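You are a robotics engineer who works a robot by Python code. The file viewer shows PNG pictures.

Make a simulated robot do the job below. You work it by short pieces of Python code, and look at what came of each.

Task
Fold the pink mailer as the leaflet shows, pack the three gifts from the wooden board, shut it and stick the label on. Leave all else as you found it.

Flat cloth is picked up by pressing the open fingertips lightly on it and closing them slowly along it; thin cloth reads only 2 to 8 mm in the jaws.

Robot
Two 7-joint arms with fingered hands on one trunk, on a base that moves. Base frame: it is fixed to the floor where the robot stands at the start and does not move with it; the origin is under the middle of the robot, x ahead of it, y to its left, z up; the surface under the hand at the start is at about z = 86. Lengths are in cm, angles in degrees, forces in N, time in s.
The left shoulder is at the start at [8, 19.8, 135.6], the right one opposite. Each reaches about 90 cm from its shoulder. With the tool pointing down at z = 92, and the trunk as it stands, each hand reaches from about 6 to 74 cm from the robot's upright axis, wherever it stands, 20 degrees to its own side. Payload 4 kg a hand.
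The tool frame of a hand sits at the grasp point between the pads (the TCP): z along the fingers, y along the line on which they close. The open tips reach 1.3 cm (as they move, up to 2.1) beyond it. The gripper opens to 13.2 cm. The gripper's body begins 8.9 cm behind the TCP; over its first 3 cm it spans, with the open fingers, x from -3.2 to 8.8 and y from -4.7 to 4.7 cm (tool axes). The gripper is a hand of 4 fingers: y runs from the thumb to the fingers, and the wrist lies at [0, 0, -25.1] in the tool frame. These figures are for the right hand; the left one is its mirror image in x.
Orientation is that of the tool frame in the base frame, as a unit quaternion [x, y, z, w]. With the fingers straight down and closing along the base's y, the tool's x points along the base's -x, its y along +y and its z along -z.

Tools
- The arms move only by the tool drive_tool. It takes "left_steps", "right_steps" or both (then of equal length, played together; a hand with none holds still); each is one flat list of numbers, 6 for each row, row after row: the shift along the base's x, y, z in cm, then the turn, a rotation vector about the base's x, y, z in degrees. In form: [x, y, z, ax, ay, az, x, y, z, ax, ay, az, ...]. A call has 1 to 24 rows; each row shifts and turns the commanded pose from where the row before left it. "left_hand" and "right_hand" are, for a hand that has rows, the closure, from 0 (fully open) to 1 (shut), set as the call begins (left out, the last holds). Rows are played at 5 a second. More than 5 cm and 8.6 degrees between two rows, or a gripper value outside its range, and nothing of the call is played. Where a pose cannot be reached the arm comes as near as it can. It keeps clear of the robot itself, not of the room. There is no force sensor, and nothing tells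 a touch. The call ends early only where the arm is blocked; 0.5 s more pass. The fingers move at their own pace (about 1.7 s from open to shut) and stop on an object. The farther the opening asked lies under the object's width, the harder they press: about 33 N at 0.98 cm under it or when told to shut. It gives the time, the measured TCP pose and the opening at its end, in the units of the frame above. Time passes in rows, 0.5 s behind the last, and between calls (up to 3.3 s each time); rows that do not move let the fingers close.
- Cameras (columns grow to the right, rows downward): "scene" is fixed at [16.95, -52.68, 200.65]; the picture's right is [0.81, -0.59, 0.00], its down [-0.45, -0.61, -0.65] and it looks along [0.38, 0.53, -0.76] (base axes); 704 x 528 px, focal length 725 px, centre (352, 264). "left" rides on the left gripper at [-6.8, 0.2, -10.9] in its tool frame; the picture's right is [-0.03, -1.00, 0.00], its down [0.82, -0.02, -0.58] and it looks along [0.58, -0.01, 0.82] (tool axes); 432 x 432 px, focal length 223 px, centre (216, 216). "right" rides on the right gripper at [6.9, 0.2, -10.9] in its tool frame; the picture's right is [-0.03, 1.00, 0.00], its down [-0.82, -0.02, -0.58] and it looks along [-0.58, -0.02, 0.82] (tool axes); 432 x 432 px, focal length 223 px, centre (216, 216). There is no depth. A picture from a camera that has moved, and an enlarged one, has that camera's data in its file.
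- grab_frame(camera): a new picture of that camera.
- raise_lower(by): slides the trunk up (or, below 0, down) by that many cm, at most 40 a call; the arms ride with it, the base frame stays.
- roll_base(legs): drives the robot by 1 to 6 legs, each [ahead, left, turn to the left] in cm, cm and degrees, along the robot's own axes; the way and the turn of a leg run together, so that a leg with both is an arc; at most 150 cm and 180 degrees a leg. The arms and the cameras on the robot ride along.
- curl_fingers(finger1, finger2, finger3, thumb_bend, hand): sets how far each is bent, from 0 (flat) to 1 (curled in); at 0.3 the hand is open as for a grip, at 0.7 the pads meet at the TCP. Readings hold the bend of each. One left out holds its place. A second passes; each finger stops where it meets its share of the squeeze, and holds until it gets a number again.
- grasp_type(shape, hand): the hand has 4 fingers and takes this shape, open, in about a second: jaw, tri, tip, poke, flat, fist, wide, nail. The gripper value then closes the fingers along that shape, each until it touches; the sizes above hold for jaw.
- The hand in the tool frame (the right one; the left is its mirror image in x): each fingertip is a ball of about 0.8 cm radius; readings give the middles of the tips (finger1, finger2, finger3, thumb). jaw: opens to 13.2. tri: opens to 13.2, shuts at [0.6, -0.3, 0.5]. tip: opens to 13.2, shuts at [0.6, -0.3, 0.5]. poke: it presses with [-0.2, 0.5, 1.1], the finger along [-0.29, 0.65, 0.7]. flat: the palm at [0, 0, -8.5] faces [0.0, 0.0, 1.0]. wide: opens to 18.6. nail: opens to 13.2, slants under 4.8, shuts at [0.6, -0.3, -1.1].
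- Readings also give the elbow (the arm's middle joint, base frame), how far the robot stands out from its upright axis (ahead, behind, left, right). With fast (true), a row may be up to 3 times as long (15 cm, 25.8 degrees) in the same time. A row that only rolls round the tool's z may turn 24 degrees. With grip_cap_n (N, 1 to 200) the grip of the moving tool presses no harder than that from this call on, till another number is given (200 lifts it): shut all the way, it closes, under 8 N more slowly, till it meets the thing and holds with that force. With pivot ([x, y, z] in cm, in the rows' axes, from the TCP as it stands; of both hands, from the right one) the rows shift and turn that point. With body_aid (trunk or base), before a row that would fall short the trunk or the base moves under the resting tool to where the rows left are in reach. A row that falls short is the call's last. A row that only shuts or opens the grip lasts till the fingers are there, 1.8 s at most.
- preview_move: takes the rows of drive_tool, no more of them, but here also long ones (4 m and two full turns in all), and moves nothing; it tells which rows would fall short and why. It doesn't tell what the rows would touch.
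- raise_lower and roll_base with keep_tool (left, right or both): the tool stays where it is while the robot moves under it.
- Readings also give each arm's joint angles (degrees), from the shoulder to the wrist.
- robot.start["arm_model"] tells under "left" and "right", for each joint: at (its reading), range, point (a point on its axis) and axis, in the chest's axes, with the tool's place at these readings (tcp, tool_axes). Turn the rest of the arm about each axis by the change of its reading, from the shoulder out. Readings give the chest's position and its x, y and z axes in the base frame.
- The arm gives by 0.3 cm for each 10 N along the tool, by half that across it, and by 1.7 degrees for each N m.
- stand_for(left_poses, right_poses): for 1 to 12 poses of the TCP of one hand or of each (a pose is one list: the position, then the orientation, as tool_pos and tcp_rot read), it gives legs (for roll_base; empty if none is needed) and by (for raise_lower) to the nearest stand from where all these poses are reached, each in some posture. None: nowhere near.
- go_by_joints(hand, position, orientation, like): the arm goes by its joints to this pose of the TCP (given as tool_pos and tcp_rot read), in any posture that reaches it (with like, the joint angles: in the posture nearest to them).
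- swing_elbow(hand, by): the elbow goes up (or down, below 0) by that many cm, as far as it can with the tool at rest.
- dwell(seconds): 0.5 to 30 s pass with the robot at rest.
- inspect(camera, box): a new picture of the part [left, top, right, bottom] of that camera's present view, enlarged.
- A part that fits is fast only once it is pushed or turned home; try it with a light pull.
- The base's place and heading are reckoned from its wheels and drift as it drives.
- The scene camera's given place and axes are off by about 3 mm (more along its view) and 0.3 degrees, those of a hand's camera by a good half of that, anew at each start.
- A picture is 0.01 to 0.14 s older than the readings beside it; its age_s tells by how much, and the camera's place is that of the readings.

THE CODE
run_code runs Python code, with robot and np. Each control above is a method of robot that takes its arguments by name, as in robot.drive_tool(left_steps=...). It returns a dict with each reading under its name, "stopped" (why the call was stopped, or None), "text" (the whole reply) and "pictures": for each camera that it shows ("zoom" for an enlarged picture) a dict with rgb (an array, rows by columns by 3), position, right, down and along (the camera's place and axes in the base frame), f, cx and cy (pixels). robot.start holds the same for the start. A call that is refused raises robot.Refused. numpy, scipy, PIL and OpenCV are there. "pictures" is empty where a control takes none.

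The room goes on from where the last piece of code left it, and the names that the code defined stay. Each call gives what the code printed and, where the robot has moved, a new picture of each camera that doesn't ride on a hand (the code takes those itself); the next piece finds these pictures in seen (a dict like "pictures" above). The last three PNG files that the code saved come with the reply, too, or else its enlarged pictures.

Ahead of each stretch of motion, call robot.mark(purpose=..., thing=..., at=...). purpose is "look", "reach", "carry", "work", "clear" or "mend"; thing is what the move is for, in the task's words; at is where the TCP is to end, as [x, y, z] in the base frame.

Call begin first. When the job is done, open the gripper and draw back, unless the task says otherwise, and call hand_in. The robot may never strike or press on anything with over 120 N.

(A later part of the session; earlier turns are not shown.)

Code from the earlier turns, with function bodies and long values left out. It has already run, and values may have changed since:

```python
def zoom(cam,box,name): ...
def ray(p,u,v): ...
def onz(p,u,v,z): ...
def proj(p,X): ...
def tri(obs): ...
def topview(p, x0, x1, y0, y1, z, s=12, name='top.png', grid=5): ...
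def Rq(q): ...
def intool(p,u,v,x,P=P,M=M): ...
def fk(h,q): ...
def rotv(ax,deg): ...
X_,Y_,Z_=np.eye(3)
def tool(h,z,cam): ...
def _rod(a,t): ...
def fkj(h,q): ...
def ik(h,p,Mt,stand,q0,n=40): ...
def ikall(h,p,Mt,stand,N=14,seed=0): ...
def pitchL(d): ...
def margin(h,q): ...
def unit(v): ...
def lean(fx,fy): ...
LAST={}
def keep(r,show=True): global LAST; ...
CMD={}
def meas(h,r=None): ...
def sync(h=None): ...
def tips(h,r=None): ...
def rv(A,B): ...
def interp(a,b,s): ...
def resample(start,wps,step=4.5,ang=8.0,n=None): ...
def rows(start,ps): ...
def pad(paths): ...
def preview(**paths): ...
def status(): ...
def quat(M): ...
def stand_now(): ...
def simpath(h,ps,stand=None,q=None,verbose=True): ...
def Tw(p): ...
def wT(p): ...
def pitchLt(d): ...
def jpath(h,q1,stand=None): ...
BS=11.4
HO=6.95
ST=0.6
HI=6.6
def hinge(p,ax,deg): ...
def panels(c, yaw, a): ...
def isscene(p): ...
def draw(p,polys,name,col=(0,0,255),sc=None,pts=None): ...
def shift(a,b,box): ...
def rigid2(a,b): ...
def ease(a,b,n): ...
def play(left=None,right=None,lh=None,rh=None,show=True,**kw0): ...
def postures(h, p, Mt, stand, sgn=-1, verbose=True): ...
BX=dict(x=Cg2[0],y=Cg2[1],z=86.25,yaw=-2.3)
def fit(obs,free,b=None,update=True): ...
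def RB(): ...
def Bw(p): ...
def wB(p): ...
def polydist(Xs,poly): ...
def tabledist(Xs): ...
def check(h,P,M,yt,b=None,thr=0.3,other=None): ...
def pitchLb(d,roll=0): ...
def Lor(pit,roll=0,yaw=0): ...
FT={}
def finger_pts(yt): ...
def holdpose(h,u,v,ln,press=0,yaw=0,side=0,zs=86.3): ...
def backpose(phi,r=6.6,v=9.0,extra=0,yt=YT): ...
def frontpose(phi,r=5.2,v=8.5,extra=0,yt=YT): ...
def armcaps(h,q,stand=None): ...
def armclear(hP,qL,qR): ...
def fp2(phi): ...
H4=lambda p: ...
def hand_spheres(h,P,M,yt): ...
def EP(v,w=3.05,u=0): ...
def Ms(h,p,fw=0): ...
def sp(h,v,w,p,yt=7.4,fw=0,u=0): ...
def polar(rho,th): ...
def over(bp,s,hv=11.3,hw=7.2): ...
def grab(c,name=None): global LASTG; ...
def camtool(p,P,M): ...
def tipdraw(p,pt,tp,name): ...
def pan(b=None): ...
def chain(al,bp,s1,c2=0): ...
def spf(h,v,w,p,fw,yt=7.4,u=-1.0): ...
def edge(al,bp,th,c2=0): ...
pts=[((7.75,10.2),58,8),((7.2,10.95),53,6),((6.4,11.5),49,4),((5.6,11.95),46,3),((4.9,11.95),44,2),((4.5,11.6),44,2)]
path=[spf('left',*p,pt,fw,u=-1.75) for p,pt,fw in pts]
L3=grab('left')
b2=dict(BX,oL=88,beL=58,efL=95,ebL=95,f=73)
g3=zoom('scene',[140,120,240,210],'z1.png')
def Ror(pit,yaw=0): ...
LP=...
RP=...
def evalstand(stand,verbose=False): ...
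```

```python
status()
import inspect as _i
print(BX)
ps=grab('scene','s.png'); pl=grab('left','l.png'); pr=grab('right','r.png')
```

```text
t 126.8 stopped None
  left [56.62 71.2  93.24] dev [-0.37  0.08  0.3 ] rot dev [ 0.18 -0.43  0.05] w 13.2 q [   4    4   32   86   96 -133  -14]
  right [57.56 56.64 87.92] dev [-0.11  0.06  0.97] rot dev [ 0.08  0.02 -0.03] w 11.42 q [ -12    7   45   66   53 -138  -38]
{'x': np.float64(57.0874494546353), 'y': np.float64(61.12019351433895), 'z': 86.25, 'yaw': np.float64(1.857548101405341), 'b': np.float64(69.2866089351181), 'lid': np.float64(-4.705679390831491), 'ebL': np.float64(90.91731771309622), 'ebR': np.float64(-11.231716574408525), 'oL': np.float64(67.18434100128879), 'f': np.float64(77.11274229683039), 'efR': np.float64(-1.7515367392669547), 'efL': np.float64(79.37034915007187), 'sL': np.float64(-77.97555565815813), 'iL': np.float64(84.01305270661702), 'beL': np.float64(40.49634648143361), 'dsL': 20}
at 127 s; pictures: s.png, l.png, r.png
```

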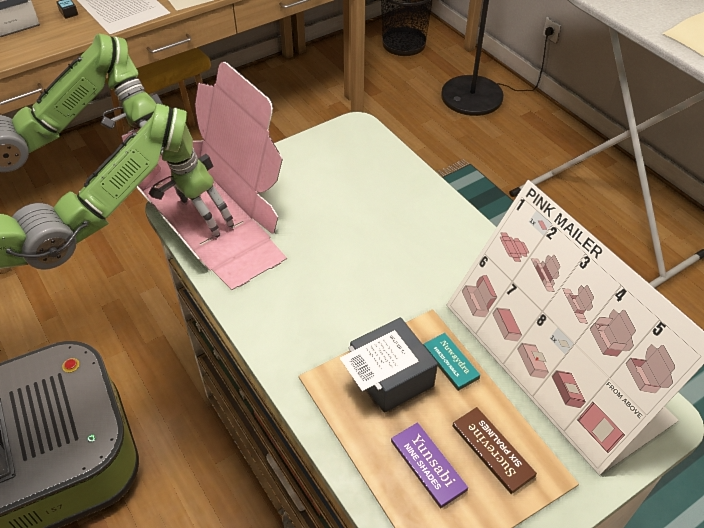

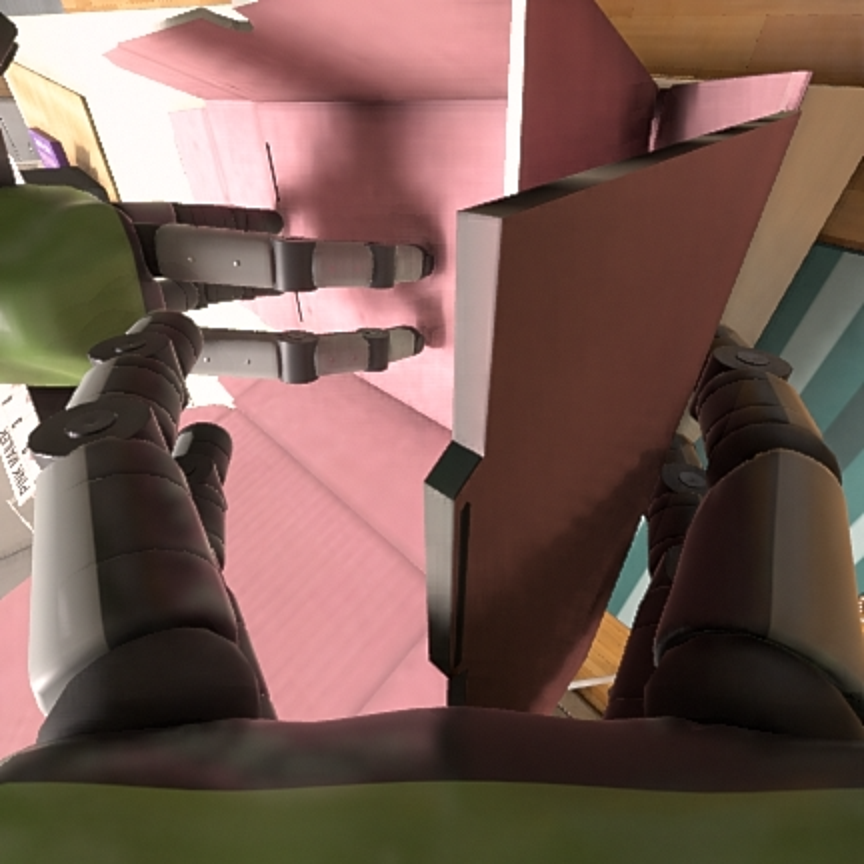

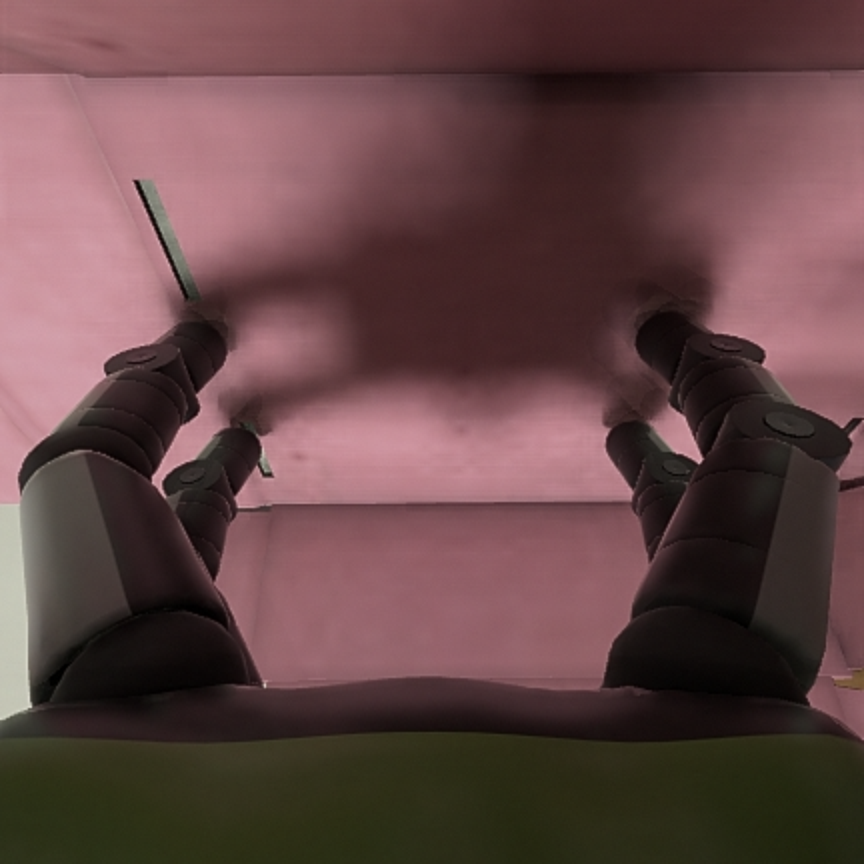

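```python
np.set_printoptions(precision=2,suppress=True)
print(CMD)
print(meas('left')); print(meas('right'))
print(wB(tips('left')) if True else 0)
```

```text
{'left': (array([56.99, 71.12, 92.94]), array([[ 1.  , -0.  ,  0.05],
       [ 0.03, -0.7 , -0.72],
       [ 0.03,  0.72, -0.69]])), 'right': (array([57.67, 56.58, 86.95]), array([[-0.98, -0.05,  0.17],
       [-0.05,  1.  ,  0.01],
       [-0.17,  0.  , -0.98]]))}
(array([56.62, 71.2 , 93.24]), array([[ 1.  , -0.01,  0.05],
       [ 0.03, -0.7 , -0.72],
       [ 0.04,  0.72, -0.7 ]]))
(array([57.56, 56.64, 87.92]), array([[-0.98, -0.05,  0.17],
       [-0.05,  1.  ,  0.01],
       [-0.17,  0.  , -0.98]]))
[[-2.12  4.58 11.89]
 [ 1.46  4.51 11.95]
 [ 1.89 14.81  1.34]
 [-1.66 14.89  1.27]]
at 127 s; pictures: none, as the robot has not moved
```

```python
BX.update(oL=48,beL=45,efL=75,ebL=75,f=72,b=70)
print({k:v for k,v in LAST.items() if k not in('text','pictures')})
for nm,p,M in LP: print('L',nm,wB(p))
for nm,p,M in RP: print('R',nm,wB(p))
```

```text
{'stopped': None, 'clock': 126.8, 'left_tool_pos': [56.62, 71.2, 93.24], 'left_tcp_rot': [0.921, 0.007, 0.026, 0.389], 'left_width': 13.2, 'left_shape': 'jaw', 'left_bend': [0.3, 0.3, 0.29, 0.3], 'left_fingertips': [[-1.77, 7.41, 0.48], [1.81, 7.39, 0.6], [1.79, -7.4, 0.61], [-1.76, -7.4, 0.49]], 'left_joint angles': [3.9, 3.8, 32.4, 86.2, 96.2, -133.1, -13.9], 'left_elbow': [27.62, 91.94, 97.26], 'right_tool_pos': [57.56, 56.64, 87.92], 'right_tcp_rot': [-0.026, 0.996, 0.003, 0.087], 'right_width': 11.42, 'right_shape': 'jaw', 'right_bend': [0.35, 0.35, 0.35, 0.35], 'right_fingertips': [[1.79, 6.61, 0.59], [-1.73, 6.55, 0.49], [-1.77, -6.49, 0.46], [1.83, -6.6, 0.5]], 'right_joint angles': [-12.2, 7.2, 44.9, 66.1, 53.2, -138.5, -37.8], 'right_elbow': [24.52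, 55.28, 101.23], "left joints allow a turn about the tool's z of": [160.0, -210.0], 'trunk travel left (down, up)': [-66.4, 17.6], 'robot x, y, heading': [2.57, 75.32, -10.0], 'stands out': [61.8, 27.5, 28.4, 27.7], 'chest position': [2.66, 75.37, 125.65], 'chest axes': [[0.9851, -0.1719, -0.0007], [0.1719, 0.9851, -0.0007], [0.0008, 0.0006, 1.0]]}
L hold [0.49 2.7  1.65]
L flap0 [ 1.5  24.32  4.64]
L flap1 [ 1.42 17.83  7.22]
L flap2 [ 1.32 13.42  5.76]
L flap3 [ 0.66 14.91  4.23]
L pinch [ 0.63 11.1   3.42]
R pre [ -0. -20.  12.]
R ear0 [ -0.3 -19.    3.2]
R ear1 [  0.  -14.5   3.2]
R ear2 [ 0.  -8.   3.2]
R press [ 0. -9.  9.]
at 127 s; pictures: none, as the robot has not moved
```

```python
def leg_to(x,y,yaw):
    s=LAST['robot x, y, heading'];th=np.radians(yaw-s[2]);d=rotv(Z_,-s[2])[:2,:2]@[x-s[0],y-s[1]]
    V=np.eye(2) if abs(th)<1e-6 else np.array([[np.sin(th),-(1-np.cos(th))],[1-np.cos(th),np.sin(th)]])/th
    a=np.linalg.solve(V,d);return [float(a[0]),float(a[1]),float(yaw-s[2])]
Pl,Ml=CMD['left'];Pr,Mr=CMD['right']
Mh=holdpose('left',-1.2,2.7,10)[1]
l1=(Pl-Ml[:,2]*9,Ml); l2=(Bw([-4,17,19]),interp((Pl,Ml),(Pl,rotv(Z_,-10)@Mh),.7)[1])
lp=resample(CMD['left'],[l1,l2],3.5,7)
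r1=(Pr+[-.5,0,5],Mr); r2=(Bw([-4,-7,15]),interp((Pr,Mr),(Pr,rotv(Z_,-10)@Ror(40)),.45)[1])
rp=resample(CMD['right'],[r1,r2],3.5,7,n=max(len(lp),9));lp=resample(CMD['left'],[l1,l2],n=len(rp))
for a,b in zip(lp,rp): print(wB(a[0]),check('left',*a,7.4,other=('right',*b,6.6)),'|',wB(b[0]),check('right',*b,6.6))
simpath('left',lp);simpath('right',rp)
print(leg_to(7,55,0))
s=stand_now()
for P in (l2[0],r2[0]):
    loc=rotv(Z_,-s[2])@(P-[s[0],s[1],0]);print(wB(loc+[7,55,6.5]))
```

```text
[ 0.15 12.19  8.8 ]  | [ 0.1  -4.55  4.08] 
[ 0.08 14.37 10.91]  | [-0.33 -4.71  6.35] 
[-0.02 16.48 12.98]  | [-0.86 -5.04  7.58] 
[-0.68 16.56 13.98]  | [-1.38 -5.37  8.82] 
[-1.35 16.65 14.99]  | [-1.9  -5.69 10.05] 
[-2.01 16.74 15.99]  | [-2.43 -6.02 11.29] 
[-2.67 16.83 16.99]  | [-2.95 -6.35 12.53] 
[-3.34 16.91 18.  ]  | [-3.48 -6.67 13.76] 
[-4. 17. 19.]  | [-4. -7. 15.] 
left max err 2.10 at 8 qmin [  -4  -20   38   51   90 -164  -10] qmax [  13    3   95   83  113 -139    3] end [  -4  -20   95   60   90 -164    2] elbow minz 99
right max err 0.00 at 8 qmin [ -12    3   52    6   55 -159  -36] qmax [   2   12   92   62   92 -141   17] end [   2   12   92    6   92 -159   17] elbow minz 103
[6.19200334686358, -19.881801480691124, 10.0]
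[-1.17  5.22 25.5 ]
[  3.   -18.42  21.5 ]
at 127 s; pictures: none, as the robot has not moved
```

```python
l2=(Bw([-1.5,17.5,15.5]),interp((Pl,Ml),(Pl,rotv(Z_,-10)@Mh),.2)[1])
r2=(Bw([-3.5,-6,10.5]),interp((Pr,Mr),(Pr,rotv(Z_,-10)@Ror(40)),.25)[1])
rp=resample(CMD['right'],[r1,r2],n=5);lp=resample(CMD['left'],[l1,l2],n=5)
for a,b in zip(lp,rp): print(wB(a[0]),check('left',*a,7.4,other=('right',*b,6.6)),'|',wB(b[0]),check('right',*b,6.6))
simpath('left',lp);simpath('right',rp)
for f in np.linspace(0,1,6):
    yaw=-10+10*f;c=np.array([2.57,75.32,0])*(1-f)+np.array([7,55,0])*f
    o=[]
    for h,(P,M) in (('left',l2),('right',r2)):
        loc=rotv(Z_,10)@(P-[2.57,75.32,0]);P2=rotv(Z_,yaw)@loc+c+[0,0,6.5];M2=rotv(Z_,yaw+10)@M
        o.append((wB(P2),check(h,P2,M2,7.4,thr=2.5)))
    print(o)
print(preview(left=lp,right=rp))
```

```text
[ 0.15 12.05  8.67]  | [ 0.02 -4.55  4.88] 
[ 0.08 14.1  10.65]  | [-0.79 -4.85  6.72] 
[ 0.02 16.15 12.62]  | [-1.69 -5.23  7.98] 
[-0.68 16.94 14.11]  | [-2.6  -5.62  9.24] 
[-1.5 17.5 15.5]  | [-3.5 -6.  10.5] 
left max err 0.00 at 4 qmin [   7  -13   37   60  102 -156  -10] qmax [  13    3   80   83  113 -138   -1] end [  10  -13   80   60  109 -156   -2] elbow minz 98
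right max err 0.00 at 4 qmin [ -12    1   54   22   56 -149  -35] qmax [  -5    5   89   61   73 -143   -9] end [  -5    2   89   22   73 -149   -9] elbow minz 104
[(array([-1.5, 17.5, 22. ]), ''), (array([-3.5, -6. , 17. ]), '')]
[(array([-0.83, 15.24, 22.  ]), ''), (array([-2.01, -8.31, 17.  ]), '')]
[(array([-0.23, 12.98, 22.  ]), ''), (array([ -0.58, -10.6 ,  17.  ]), '')]
[(array([ 0.31, 10.71, 22.  ]), ''), (array([  0.78, -12.87,  17.  ]), '')]
[(array([ 0.79,  8.43, 22.  ]), ''), (array([  2.08, -15.12,  17.  ]), '')]
[(array([ 1.2 ,  6.15, 22.  ]), ''), (array([  3.31, -17.35,  17.  ]), '')]
every row is in reach
left fingertips at the last pose, as now bent (base frame): [[52.8, 72.3, 105.8], [56.4, 72.3, 106.0], [57.0, 84.1, 97.1], [53.4, 84.2, 96.9]]
right fingertips at the last pose, as now bent (base frame): [[54.4, 61.8, 97.7], [57.7, 60.5, 97.5], [53.2, 48.5, 95.1], [49.7, 49.7, 95.3]]
None
at 127 s; pictures: scene
```

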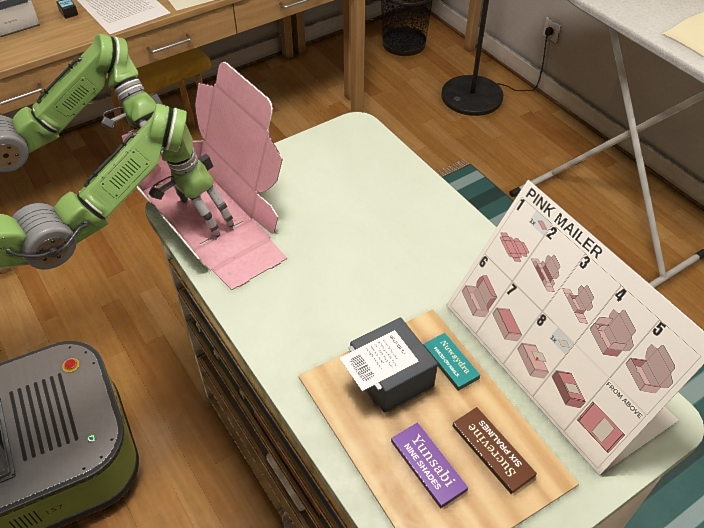

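```python
robot.mark(purpose='clear',thing='pink mailer',at=[float(x) for x in l2[0]])
lp=resample(CMD['left'],[l1,l2],n=7);rp=[CMD['right']]*2+resample(CMD['right'],[r1,r2],n=5)
play(left=lp,right=rp)
robot.mark(purpose='reach',thing='right ears of the pink mailer',at=[float(x) for x in Bw([0,-19,3.2])])
keep(robot.raise_lower(by=132-LAST['chest position'][2]),False);sync()
keep(robot.roll_base(legs=[leg_to(7,55,0)]),False);sync();status();print(stand_now())
ps=grab('scene');pl=grab('left');pr=grab('right')
draw(ps,pan(),'s.png');draw(pl,pan(),'l.png');draw(pr,pan(),'r.png')
```

```text
t 129.3 stopped None
  left [ 54.83  78.48 101.9 ] dev [-0.19 -0.08  0.15] rot dev [ 0.2  -0.04 -0.1 ] w 13.2 q [  10  -10   74   67  118 -165    9]
  right [53.64 54.92 97.02] dev [-0.14 -0.09  0.27] rot dev [-0.06 -0.06 -0.09] w 11.39 q [  -5    1   84   32   82 -159    1]
t 132.8 stopped None
  left [ 58.24  67.45 108.18] dev [0. 0. 0.] rot dev [0. 0. 0.] w 13.2 q [  10  -11   75   66  118 -164    9]
  right [ 61.27  44.21 103.42] dev [0. 0. 0.] rot dev [0. 0. 0.] w 11.39 q [  -4    1   88   27   78 -155   -4]
(7.07, 55.57, 0.3, 131.83)
at 133 s; pictures: scene, s.png, l.png, r.png
```

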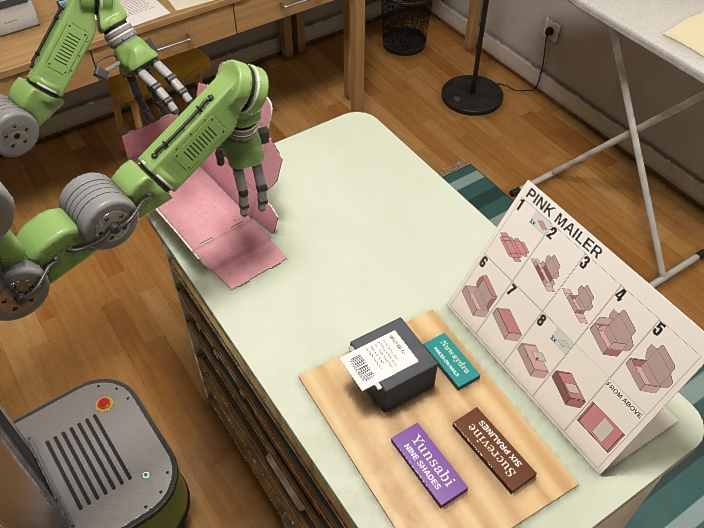

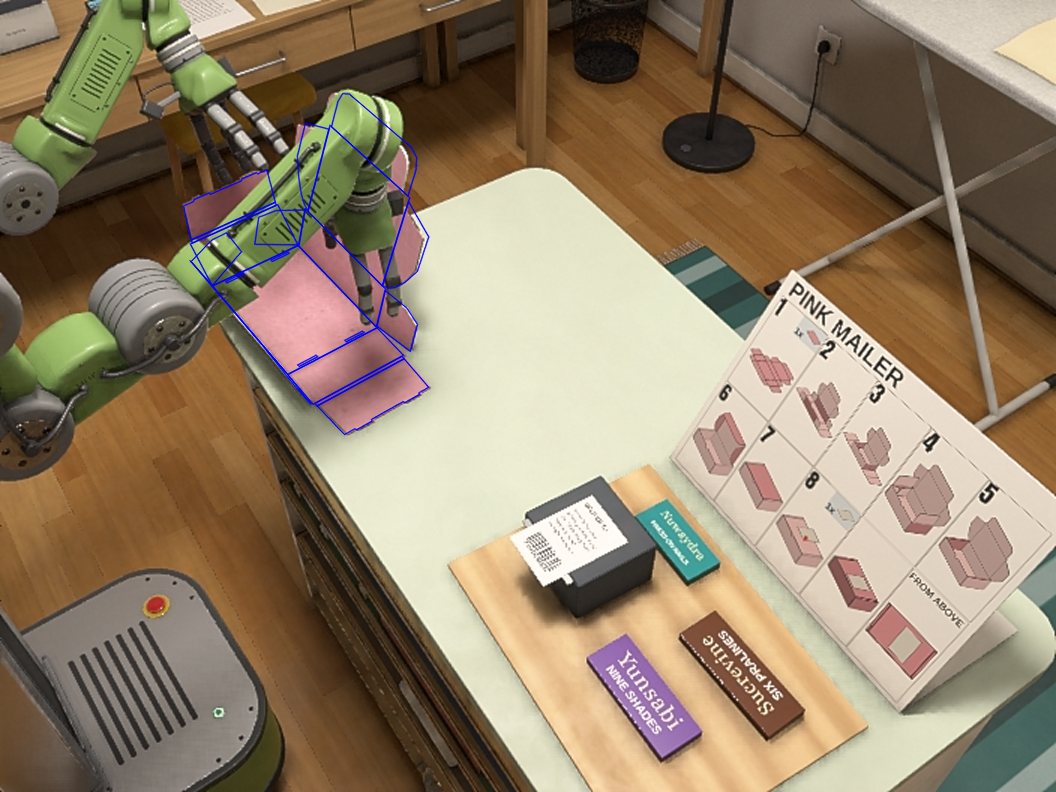

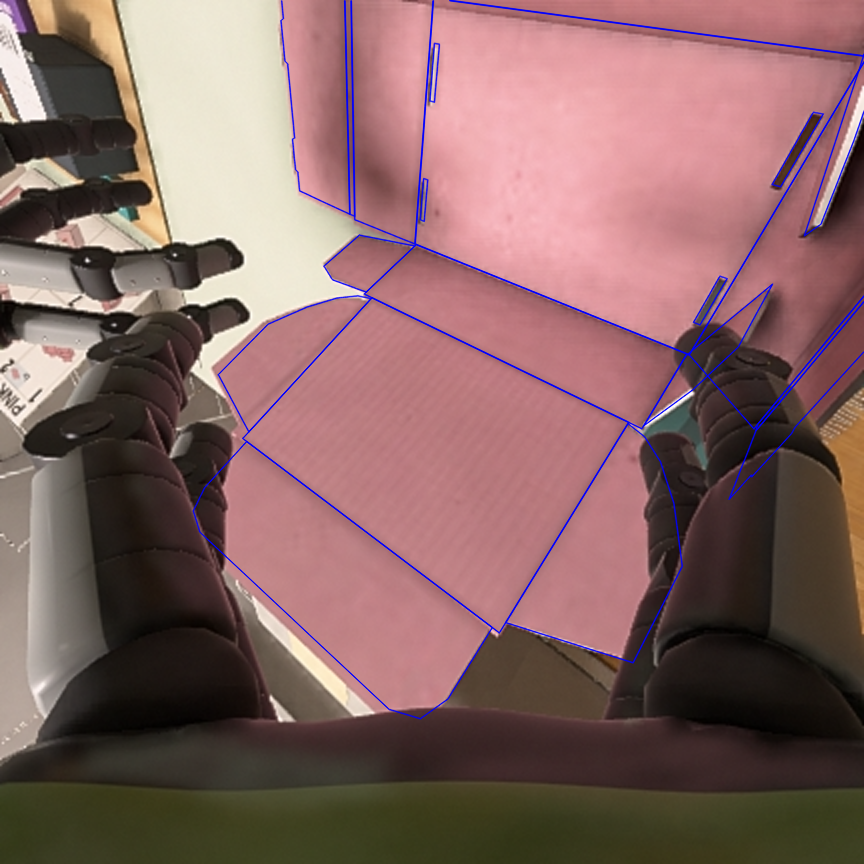

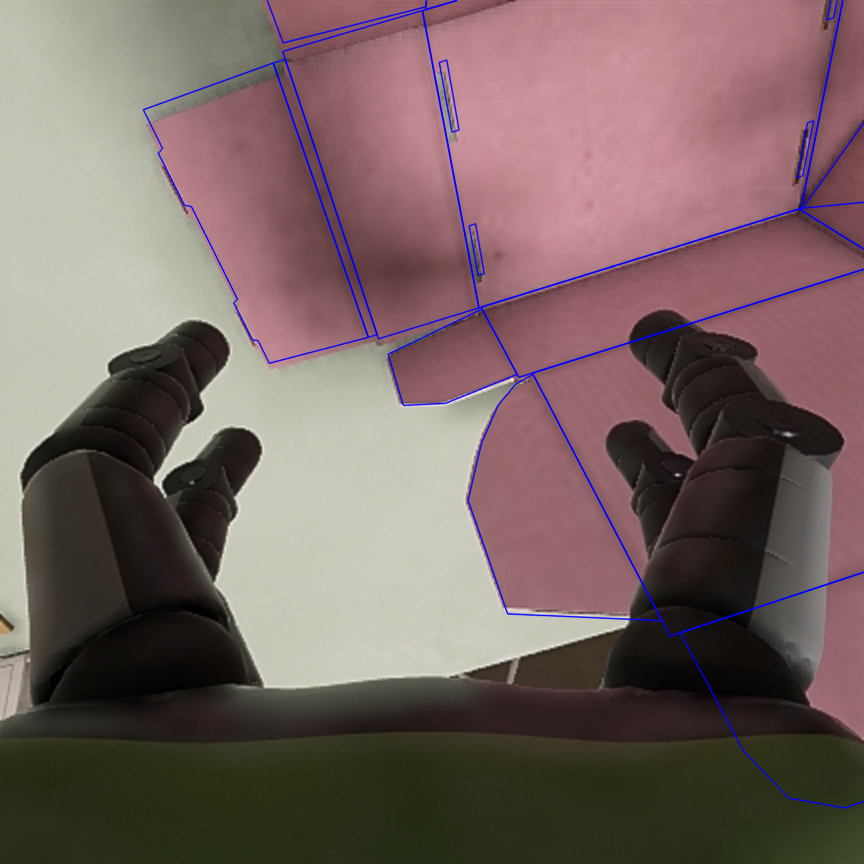

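```python
obs=[(pr,'iR',11,148,124),(pr,'iR',2,272,367),(pr,'base',(0,3),470,14),(pr,'base',(1,2),640,262),(pr,'base',1,480,310),(pl,'iR',2,298,192),(pl,'base',(0,3),800,59),(pl,'base',(0,3),600,28),(pl,'base',(1,2),550,302),(pl,'base',1,415,246),(pl,'base',(2,3),790,178)]
fit(obs,['x','y','yaw'])
print(FT)
zoom('right',[100,0,320,220],'z1.png')
zoom('left',[280,0,432,240],'z2.png')
```

```text
{'x': 57.45, 'y': 61.04, 'yaw': 2.09} res [-1.3 -2.1 -0.5  2.8  5.7 -1.4 -0.9  3.9  1.6  3.9  1.3 -2.3 -1.4 -0.9  2.6 -1.8]
{7.4: [array([ 6.05, -4.92]), array([ 7.02, -1.91])], 5.55: [array([ 6.23, -5.1 ]), array([ 6.32, -1.92])], 3.45: [array([ 5.55, -4.69]), array([ 4.79, -1.57])], 0.7: [array([ 4.08, -4.15]), array([ 2.62, -1.27])]}
at 133 s; pictures: z1.png, z2.png
```

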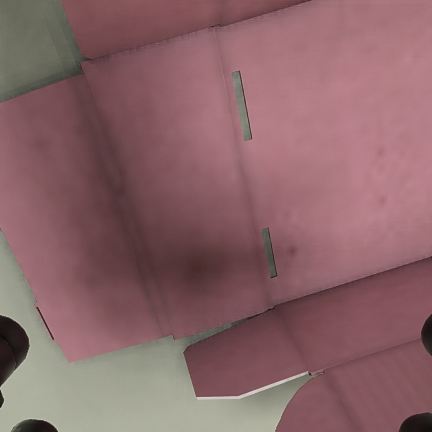

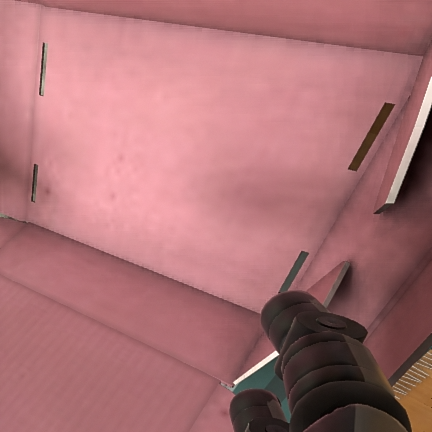

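```python
_fp0=finger_pts if '_fp0' not in globals() else _fp0
def hand_spheres(h,P,M,yt):
    sx=1 if h=='right' else -1;S=[]
    fp=_fp0(yt) if yt<8 else [np.array(a) for a in [(3,-9),(6.7,-5.7),(8.7,-3.2),(10.1,-1.3)]]
    for x in (1.8,-1.8):
        for sy in (1,-1):
            nm='f%s%s'%('c' if x*sx>0 else 'o','+' if sy>0 else '-')
            for k,(a,b) in enumerate(zip(fp,fp[1:])):
                for s in (0,.33,.67):
                    c=a+(b-a)*s;S.append((nm+'_shaft',[x,sy*c[0],c[1]],[1.0,.9,.82][k]+(.1 if s==0 and k>0 else 0)))
            S.append((nm+'_tip',[x,sy*fp[-1][0],fp[-1][1]],.8))
    for x in (-1.6,1.6):
        for y in (-3,0,3):
            for z in (-10.5,-12.5): S.append(('body',[x,y,z],1.9))
    S+=[('body',[0,0,-14],3.8),('wrist',[0,0,-18],4),('wrist',[0,0,-21],4.3),('wrist',[0,0,-25],5.5),('cam',[sx*7.8,0,-12.3],2.0),('cam',[sx*5,0,-13.2],.9),('box',[-sx*4.8,0,-12.6],2.0)]
    return [s[0] for s in S],P+np.array([s[1] for s in S])@M.T,np.array([s[2] for s in S])
def tipsB(h,P,M,yt):
    nm,X,r=hand_spheres(h,P,M,yt);return np.array([wB(x) for n,x in zip(nm,X) if n.endswith('tip')])
print(check('right',*CMD['right'],10.1,thr=1.5,other=('left',*CMD['left'],7.4)))
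hp=holdpose('left',-1.2,2.7,10);hpu=(hp[0]-hp[1][:,2]*7,hp[1]);hpp=(hp[0]+hp[1][:,2]*.9,hp[1])
e_pre=(Bw([-1.8,-21.5,9]),Ror(28,-12));e0=(Bw([-.7,-17.0,3.1]),Ror(23,-12));e1=(Bw([.75,-16.6,3.1]),Ror(23,-10));e2=(Bw([.65,-15.6,3.1]),Ror(23,0));e3=(Bw([.2,-14.4,3.1]),Ror(23,0))
for e in (e_pre,e0,e1,e2,e3): print(tipsB('right',*e,10.1).tolist() and np.round(tipsB('right',*e,10.1),1).tolist(),check('right',*e,10.1))
rp=resample(CMD['right'],[e_pre],4,7.5);lp=resample(CMD['left'],[hpu,hp],n=len(rp))
for a,b in zip(lp,rp): print(wB(a[0]),check('left',*a,4.5,other=('right',*b,10.1),thr=.8),'|',wB(b[0]),check('right',*b,10.1,thr=.8))
simpath('left',lp);simpath('right',rp+resample(e_pre,[e0,e1,e2,e3,(Bw([0,-7.8,3.1]),Ror(23))]));
```

```text
[[8.0, -23.9, 11.2], [-11.7, -19.7, 11.2], [7.7, -25.5, 8.0], [-12.1, -21.3, 8.0]] 
[[9.1, -19.6, 5.3], [-10.7, -15.4, 5.3], [8.8, -21.0, 2.0], [-11.0, -16.8, 2.0]] fc-_shaft/efR -0.2
[[10.6, -18.8, 5.3], [-9.3, -15.3, 5.3], [10.4, -20.2, 2.0], [-9.5, -16.7, 2.0]] fc-_shaft/efR -0.5, fc-_tip/efR -0.9, fo-_shaft/efR -0.6
[[10.8, -16.1, 5.3], [-9.4, -16.1, 5.3], [10.7, -17.5, 2.0], [-9.4, -17.5, 2.0]] fc-_shaft/efR -0.5, fc-_tip/efR -0.8, fo-_shaft/efR -0.4, fo-_tip/efR 0.2, fc+_shaft/ebR -0.4, fc+_tip/ebR -0.5, fo+_shaft/ebR -0.3, fo+_tip/ebR 0.3
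[[10.3, -14.9, 5.3], [-9.9, -14.9, 5.3], [10.3, -16.3, 2.0], [-9.9, -16.3, 2.0]] fc-_shaft/efR -0.8, fc-_tip/efR -0.3, fo-_shaft/efR -1.0, fc+_shaft/ebR -0.4, fc+_tip/ebR -0.7, fo+_shaft/ebR -0.6, fo+_tip/ebR 0.1
[ 0.85  6.03 20.65]  | [  2.85 -17.28  16.59] 
[ 0.69  5.68 19.38]  | [  2.49 -17.61  16.  ] 
[ 0.52  5.32 18.1 ]  | [  2.13 -17.93  15.42] 
[ 0.35  4.97 16.82]  | [  1.77 -18.26  14.84] 
[ 0.19  4.62 15.55]  | [  1.42 -18.58  14.25] 
[ 0.02  4.27 14.27]  | [  1.06 -18.9   13.67] 
[-0.15  3.92 12.99]  | [  0.7  -19.23  13.09] 
[-0.31  3.57 11.72]  | [  0.34 -19.55  12.5 ] 
[-0.48  3.22 10.44]  | [ -0.01 -19.88  11.92] 
[-0.65  2.87  9.16]  | [ -0.37 -20.2   11.33] 
[-0.55  2.7   7.53]  | [ -0.73 -20.53  10.75] 
[-0.21  2.7   5.57]  | [ -1.09 -20.85  10.17] 
[0.14 2.7  3.61]  | [ -1.44 -21.18   9.58] 
[0.49 2.7  1.65] fo+_tip/base 0.6, fo-_tip/base 0.6, fc+_shaft/base 0.7, fc+_tip/base -0.0, fc-_shaft/base 0.7, fc-_tip/base -0.0, fo+_tip/table 0.8, fo-_tip/table 0.8, fc+_tip/table 0.1, fc-_tip/table 0.1 | [ -1.8 -21.5   9. ] 
left max err 0.00 at 0 qmin [ -18  -21   67   56   37 -157  -31] qmax [   7  -12   82   63  105 -119    0] end [ -17  -18   67   56   37 -119  -31] elbow minz 108
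right max err 0.00 at 2 qmin [  -2  -18   53   16   79 -151   -3] qmax [  26    4   88   29  109 -117   39] end [   8   -4   56   29  105 -117   27] elbow minz 108
at 133 s; pictures: none, as the robot has not moved
```

```python
robot.mark(purpose='reach',thing='right ears of the pink mailer',at=[float(x) for x in e0[0]])
keep(robot.grasp_type(shape='wide',hand='right'),False)
lp=resample(CMD['left'],[hpu],n=10)+ease(hpu,hp,5)+[hpp];rp=resample(CMD['right'],[e_pre],n=14)+[interp(e_pre,e0,.25),interp(e_pre,e0,.45)]
play(left=lp,right=rp,lh=0.55)
print(LAST['right_fingertips'],LAST['left_fingertips'])
ps=grab('scene');pl=grab('left');pr=grab('right')
draw(ps,pan(),'s.png');draw(pl,pan(),'l.png');draw(pr,pan(),'r.png')
```

```text
t 138.5 stopped None
  left [57.9  63.84 88.  ] dev [-0.09  0.08  0.98] rot dev [-0.41  0.24 -0.05] w 5.91 q [ -16  -10   49   74   44 -130  -26]
  right [56.77 41.63 92.77] dev [-0.09  0.1   0.17] rot dev [-0.07 -0.2   0.02] w 18.57 q [  24  -19   78   26  106 -124   32]
[[1.78, 10.16, -1.26], [-1.85, 10.22, -1.22], [-1.83, -10.29, -1.32], [1.78, -10.12, -1.32]] [[-1.85, 3.7, 0.48], [1.8, 3.78, 0.51], [1.77, -3.64, 0.48], [-1.93, -3.71, 0.5]]
at 138 s; pictures: scene, s.png, l.png, r.png
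```

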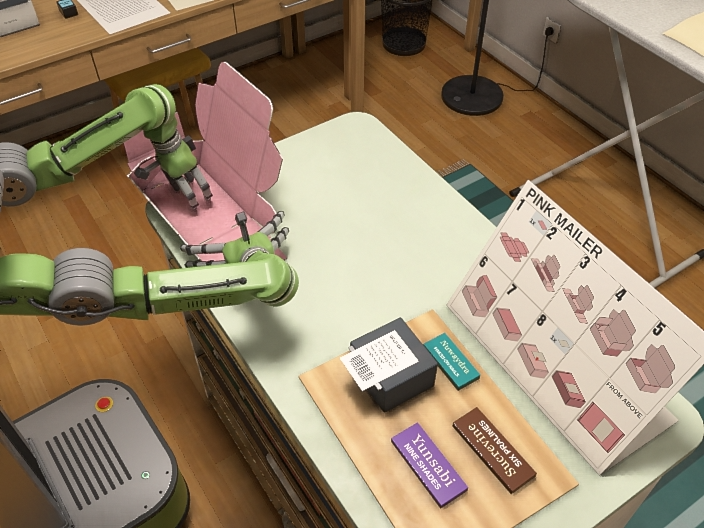

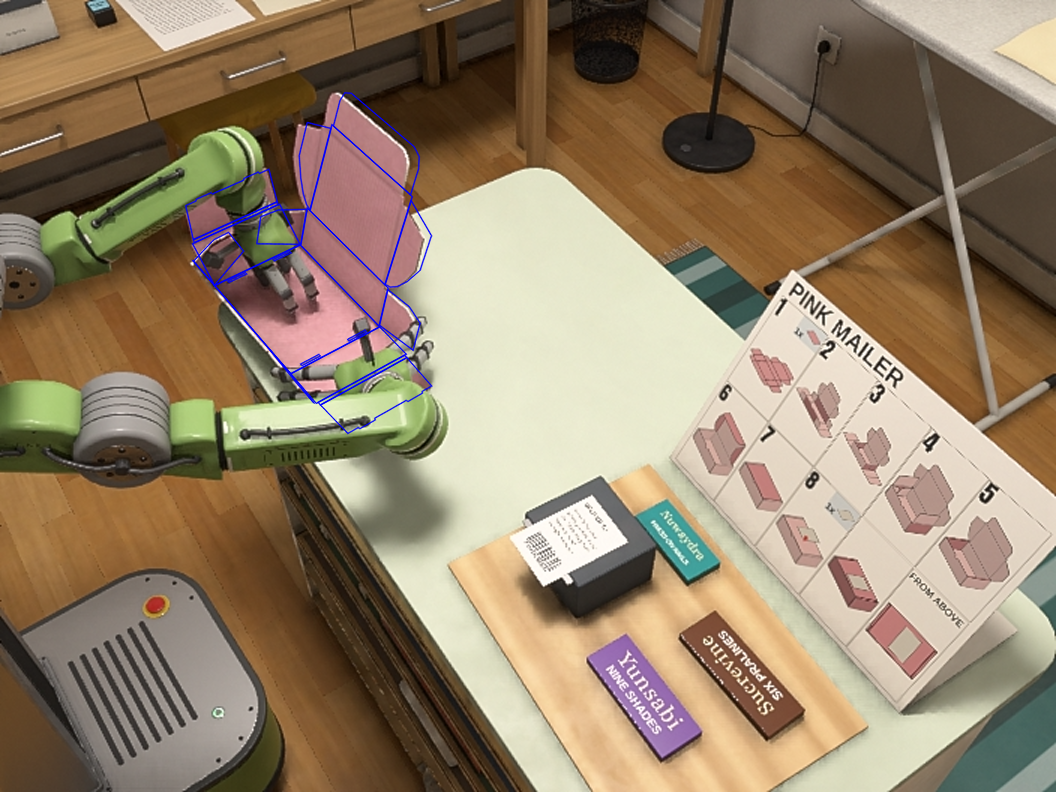

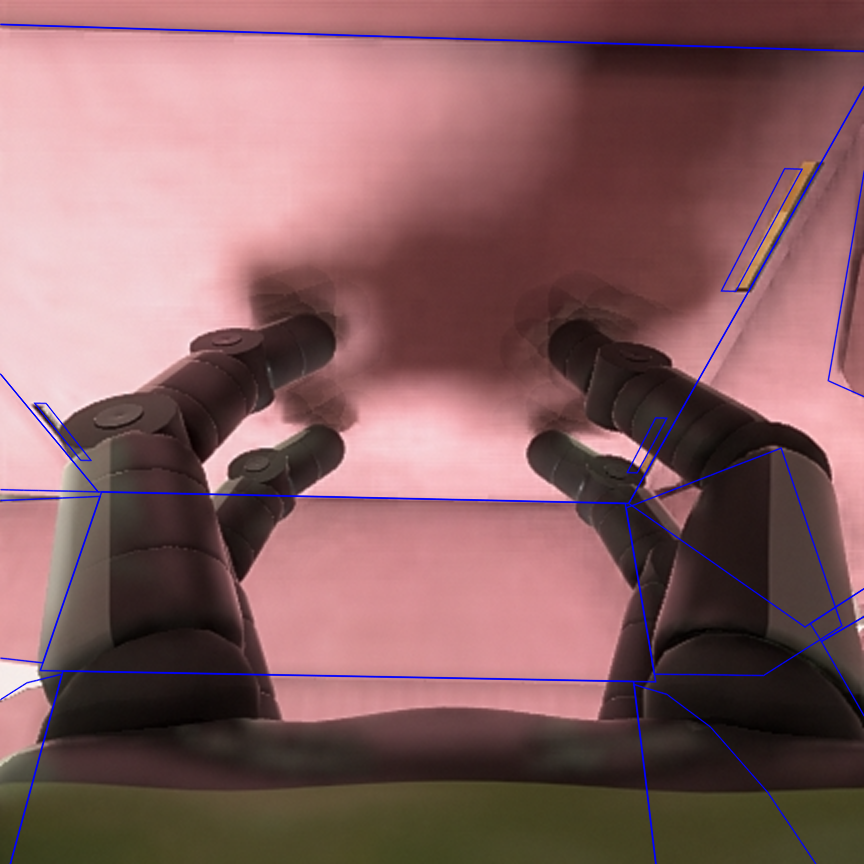

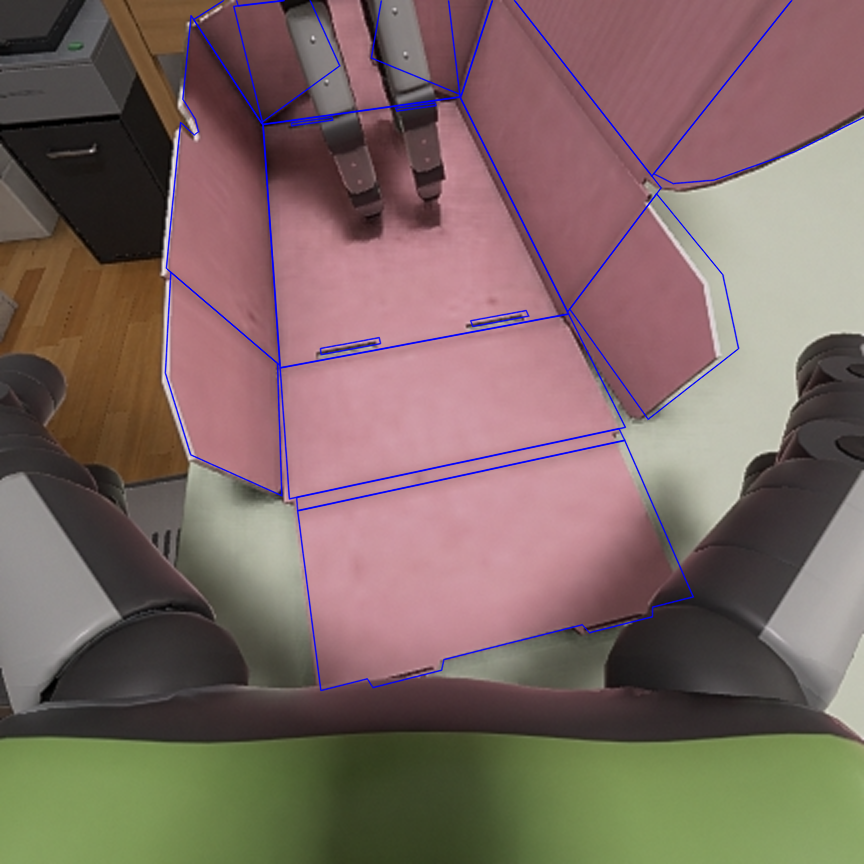

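```python
obs=[(pr,'ebR',1,648,197),(pr,'ebR',2,704,282),(pr,'ebR',3,718,358),(pr,'ebR',4,640,419),(pr,'efR',1,165,272),(pr,'efR',2,165,380),(pr,'efR',3,193,460),(pr,'efR',4,280,497),(pr,'base',0,279,370),(pr,'base',1,565,317),(pr,'iR',11,319,690),(pr,'iR',2,681,598),(pr,'base',2,456,99),(pr,'base',3,262,124),(pl,'base',(1,2),430,503),(pl,'base',(0,3),430,42),(pl,'base',(2,3),765,290)]
fit(obs,['x','y','yaw','f','b','efR','ebR'])
print(np.round([wB(p) for p in pan()['ebR']],1).tolist(),np.round([wB(p) for p in pan()['efR']],1).tolist())
for e in [(Bw([-.9,-17.2,3.1]),Ror(23,-12)),(Bw([.6,-16.8,3.1]),Ror(23,-10)),(Bw([.5,-15.6,3.1]),Ror(23,0)),(Bw([.1,-14.4,3.1]),Ror(23,0))]:
    print(np.round(tipsB('right',*e,10.1),1).tolist(),check('right',*e,10.1))
```

```text
{'x': 57.46, 'y': 61.02, 'yaw': 1.64, 'f': 71.15, 'b': 74.23, 'efR': -0.55, 'ebR': -5.58} res [-1.2 -3.2  1.9 -6.6  1.7 -6.5 -3.5  4.   1.6  0.8 -3.1 -7.6 -4.6 -6.2  1.5 -2.3 -0.5 -2.3  2.7 -1.6 -3.8  1.   8.4  2.3  5.5 -1.6  2.3  0.   3.5
  2.4 13.8]
[[7.5, -11.3, 0.2], [9.2, -11.3, 6.3], [9.6, -15.7, 5.9], [9.5, -18.2, 4.6], [8.2, -18.2, 0.0]] [[-7.5, -11.3, 0.2], [-9.5, -11.3, 6.2], [-9.5, -15.7, 5.9], [-9.1, -18.2, 4.7], [-7.6, -18.2, 0.2]]
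[[8.9, -19.8, 5.3], [-10.9, -15.6, 5.3], [8.6, -21.2, 2.0], [-11.2, -17.0, 2.0]] fc-_shaft/efR 0.0
[[10.5, -19.0, 5.3], [-9.4, -15.5, 5.3], [10.2, -20.4, 2.0], [-9.7, -16.9, 2.0]] fc-_shaft/efR -0.6, fc-_tip/efR -0.7, fo-_shaft/efR -0.3
[[10.6, -16.1, 5.3], [-9.6, -16.1, 5.3], [10.6, -17.5, 2.0], [-9.6, -17.5, 2.0]] fc-_shaft/efR -0.7, fc-_tip/efR -0.6, fo-_shaft/efR -0.3, fc+_shaft/ebR -0.3, fc+_tip/ebR 0.2, fo+_shaft/ebR 0.0
[[10.2, -14.9, 5.3], [-10.0, -14.9, 5.3], [10.2, -16.3, 2.0], [-10.0, -16.3, 2.0]] fc-_shaft/efR -0.7, fc-_tip/efR -0.2, fo-_shaft/efR -0.8, fc+_shaft/ebR -0.6, fc+_tip/ebR -0.0, fo+_shaft/ebR -0.9
at 138 s; pictures: none, as the robot has not moved
```

```python
e0=(Bw([-.9,-17.4,3.15]),Ror(23,-12));e1=(Bw([.5,-16.8,3.1]),Ror(23,-9.5));e2=(Bw([.5,-15.7,3.1]),Ror(23,-1));e3=(Bw([.1,-14.5,3.1]),Ror(23,0))
robot.mark(purpose='work',thing='right ears of the pink mailer',at=[float(x) for x in Bw([0,-7.8,3.1])])
rp=resample(CMD['right'],[e0],n=3)+resample(e0,[e1],n=2)+resample(e1,[e2],n=3)+resample(e2,[e3],n=2)
play(right=rp)
print(LAST['right_fingertips'])
pr=grab('right');draw(pr,pan(),'r.png')
```

```text
t 141.0 stopped None
  left [57.92 63.81 88.01] dev [-0.07  0.05  0.99] rot dev [-0.16  0.13 -0.26] w 5.9 q [ -16  -10   49   74   44 -130  -26]
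  right [57.84 46.51 89.55] dev [-0.13 -0.01  0.2 ] rot dev [ 0.   -0.29 -0.47] w 18.59 q [  16   -3   63   17  107 -124   24]
[[1.79, 10.2, -1.31], [-1.79, 10.17, -1.35], [-1.83, -10.29, -1.32], [1.78, -10.12, -1.32]]
at 141 s; pictures: scene, r.png
```

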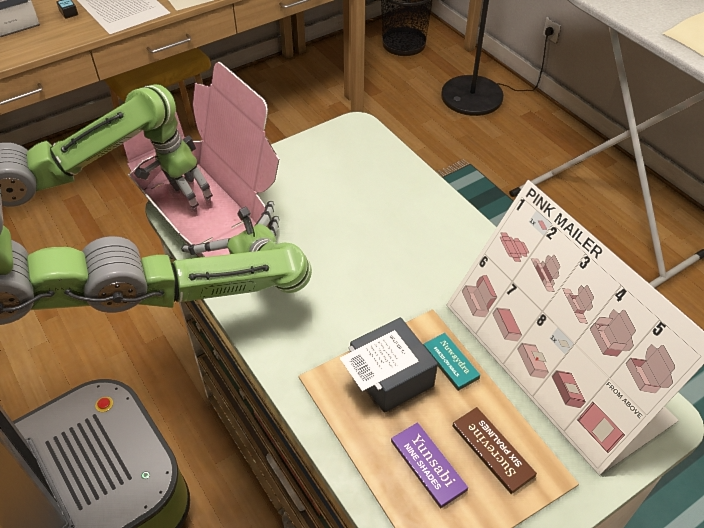

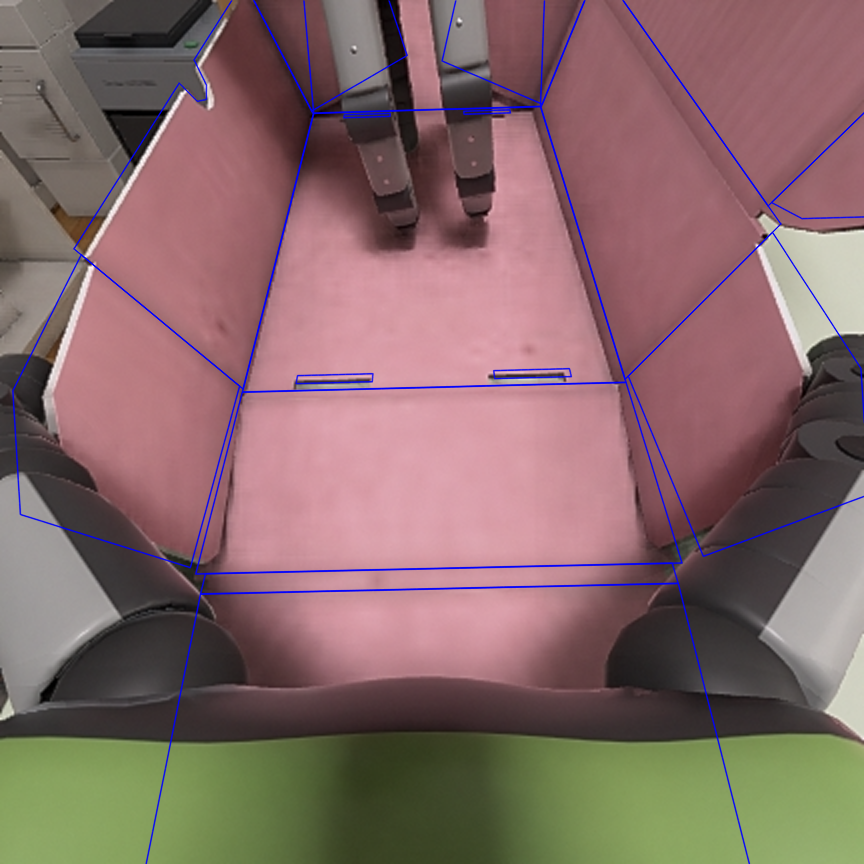

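```python
keep(robot.grasp_type(shape='jaw',hand='right'),False)
pr0=grab('right','r0.png')
e4=(Bw([-.1,-14.5,3.05]),Ror(23,0))
play(right=[e4]*3,rh=0.5)
print(LAST['right_fingertips'])
pr=grab('right');draw(pr,pan(),'r.png')
```

```text
t 143.5 stopped None
  left [57.95 63.89 88.01] dev [-0.04  0.13  0.99] rot dev [-0.61  0.12 -0.41] w 5.88 q [ -16  -10   49   74   44 -130  -26]
  right [57.67 46.6  89.42] dev [-0.1   0.08  0.12] rot dev [-0.07 -0.04 -0.11] w 2.04 q [  16   -3   63   17  107 -125   25]
[[1.79, 0.08, -0.27], [-1.75, 0.59, -0.19], [-1.76, -0.55, -0.22], [1.8, -2.45, 0.57]]
at 144 s; pictures: scene, r0.png, r.png
```

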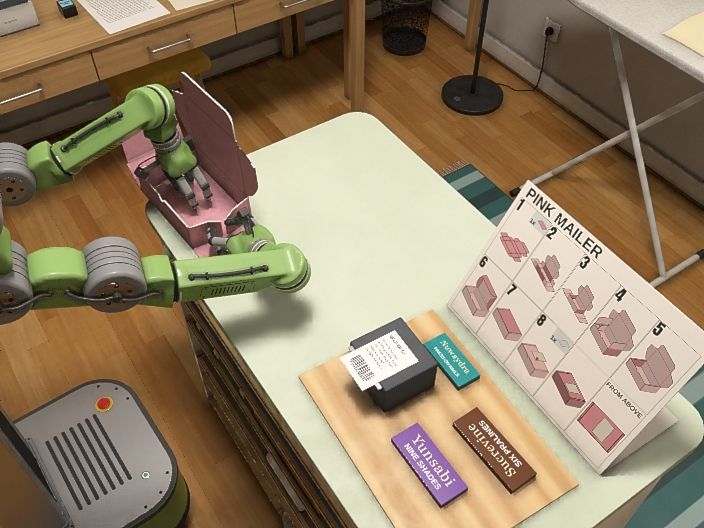

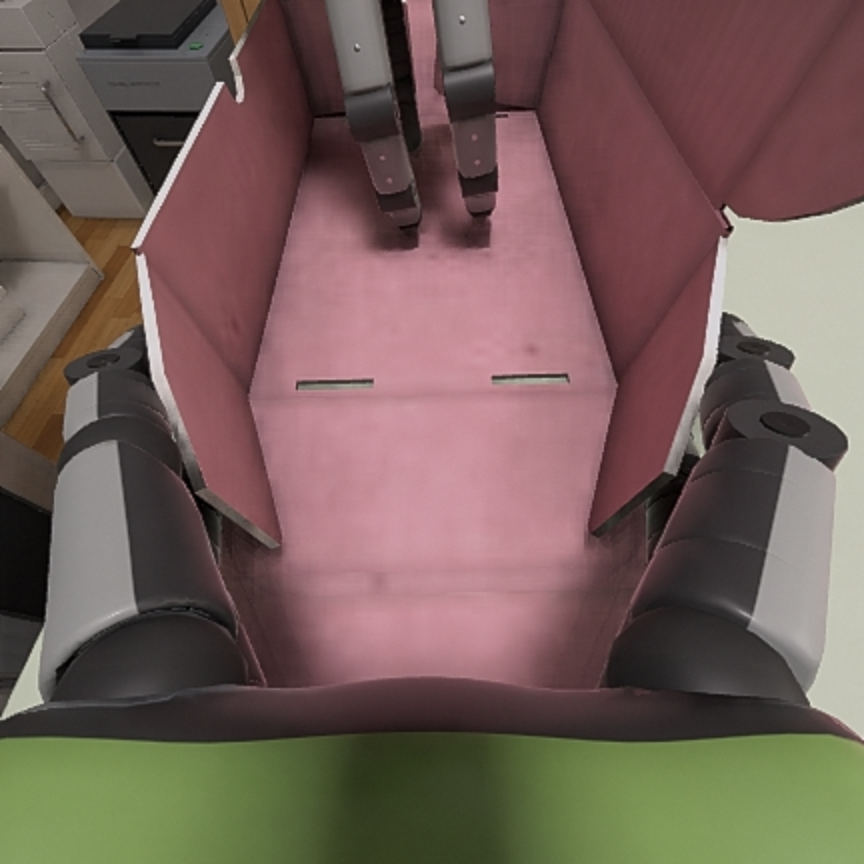

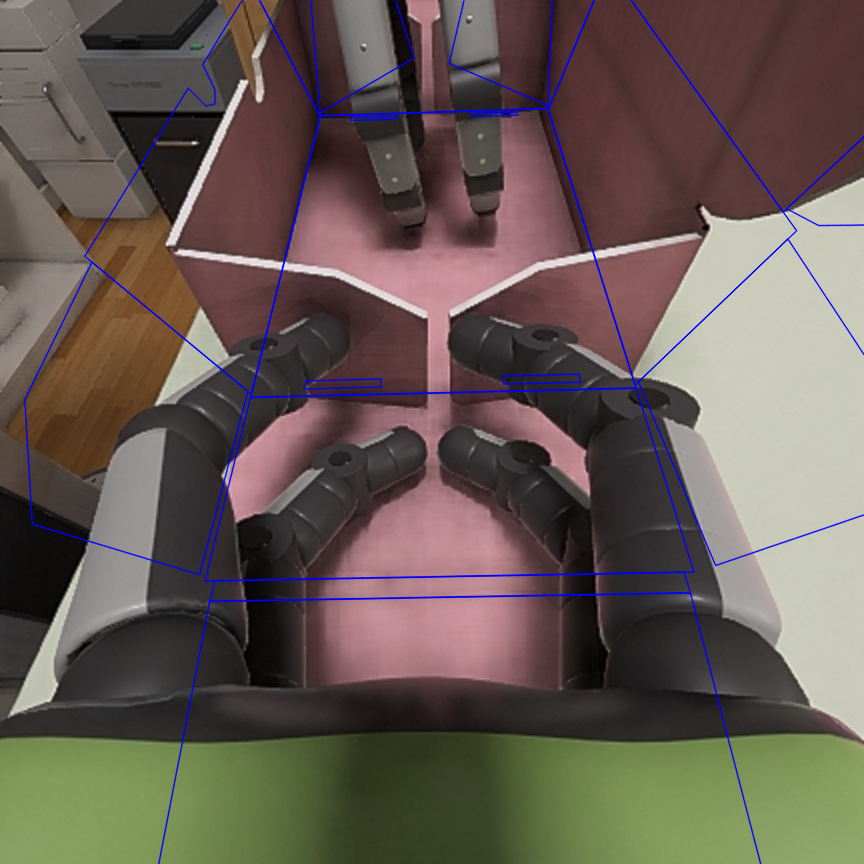

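```python
play(right=[e4]*2,rh=0.46)
print(LAST['right_fingertips'])
pr=grab('right');draw(pr,pan(),'r.png')
```

```text
t 145.7 stopped None
  left [57.94 63.83 87.95] dev [-0.05  0.07  0.93] rot dev [-0.38  0.12 -0.39] w 5.88 q [ -16  -10   49   74   44 -130  -26]
  right [57.7  46.59 89.42] dev [-0.07  0.07  0.12] rot dev [-0.07 -0.04 -0.11] w 5.01 q [  16   -3   63   17  107 -125   25]
[[1.84, 3.0, 0.35], [-1.85, 2.7, 0.27], [-1.76, -2.65, 0.27], [1.98, -3.32, 0.4]]
at 146 s; pictures: scene, r.png
```

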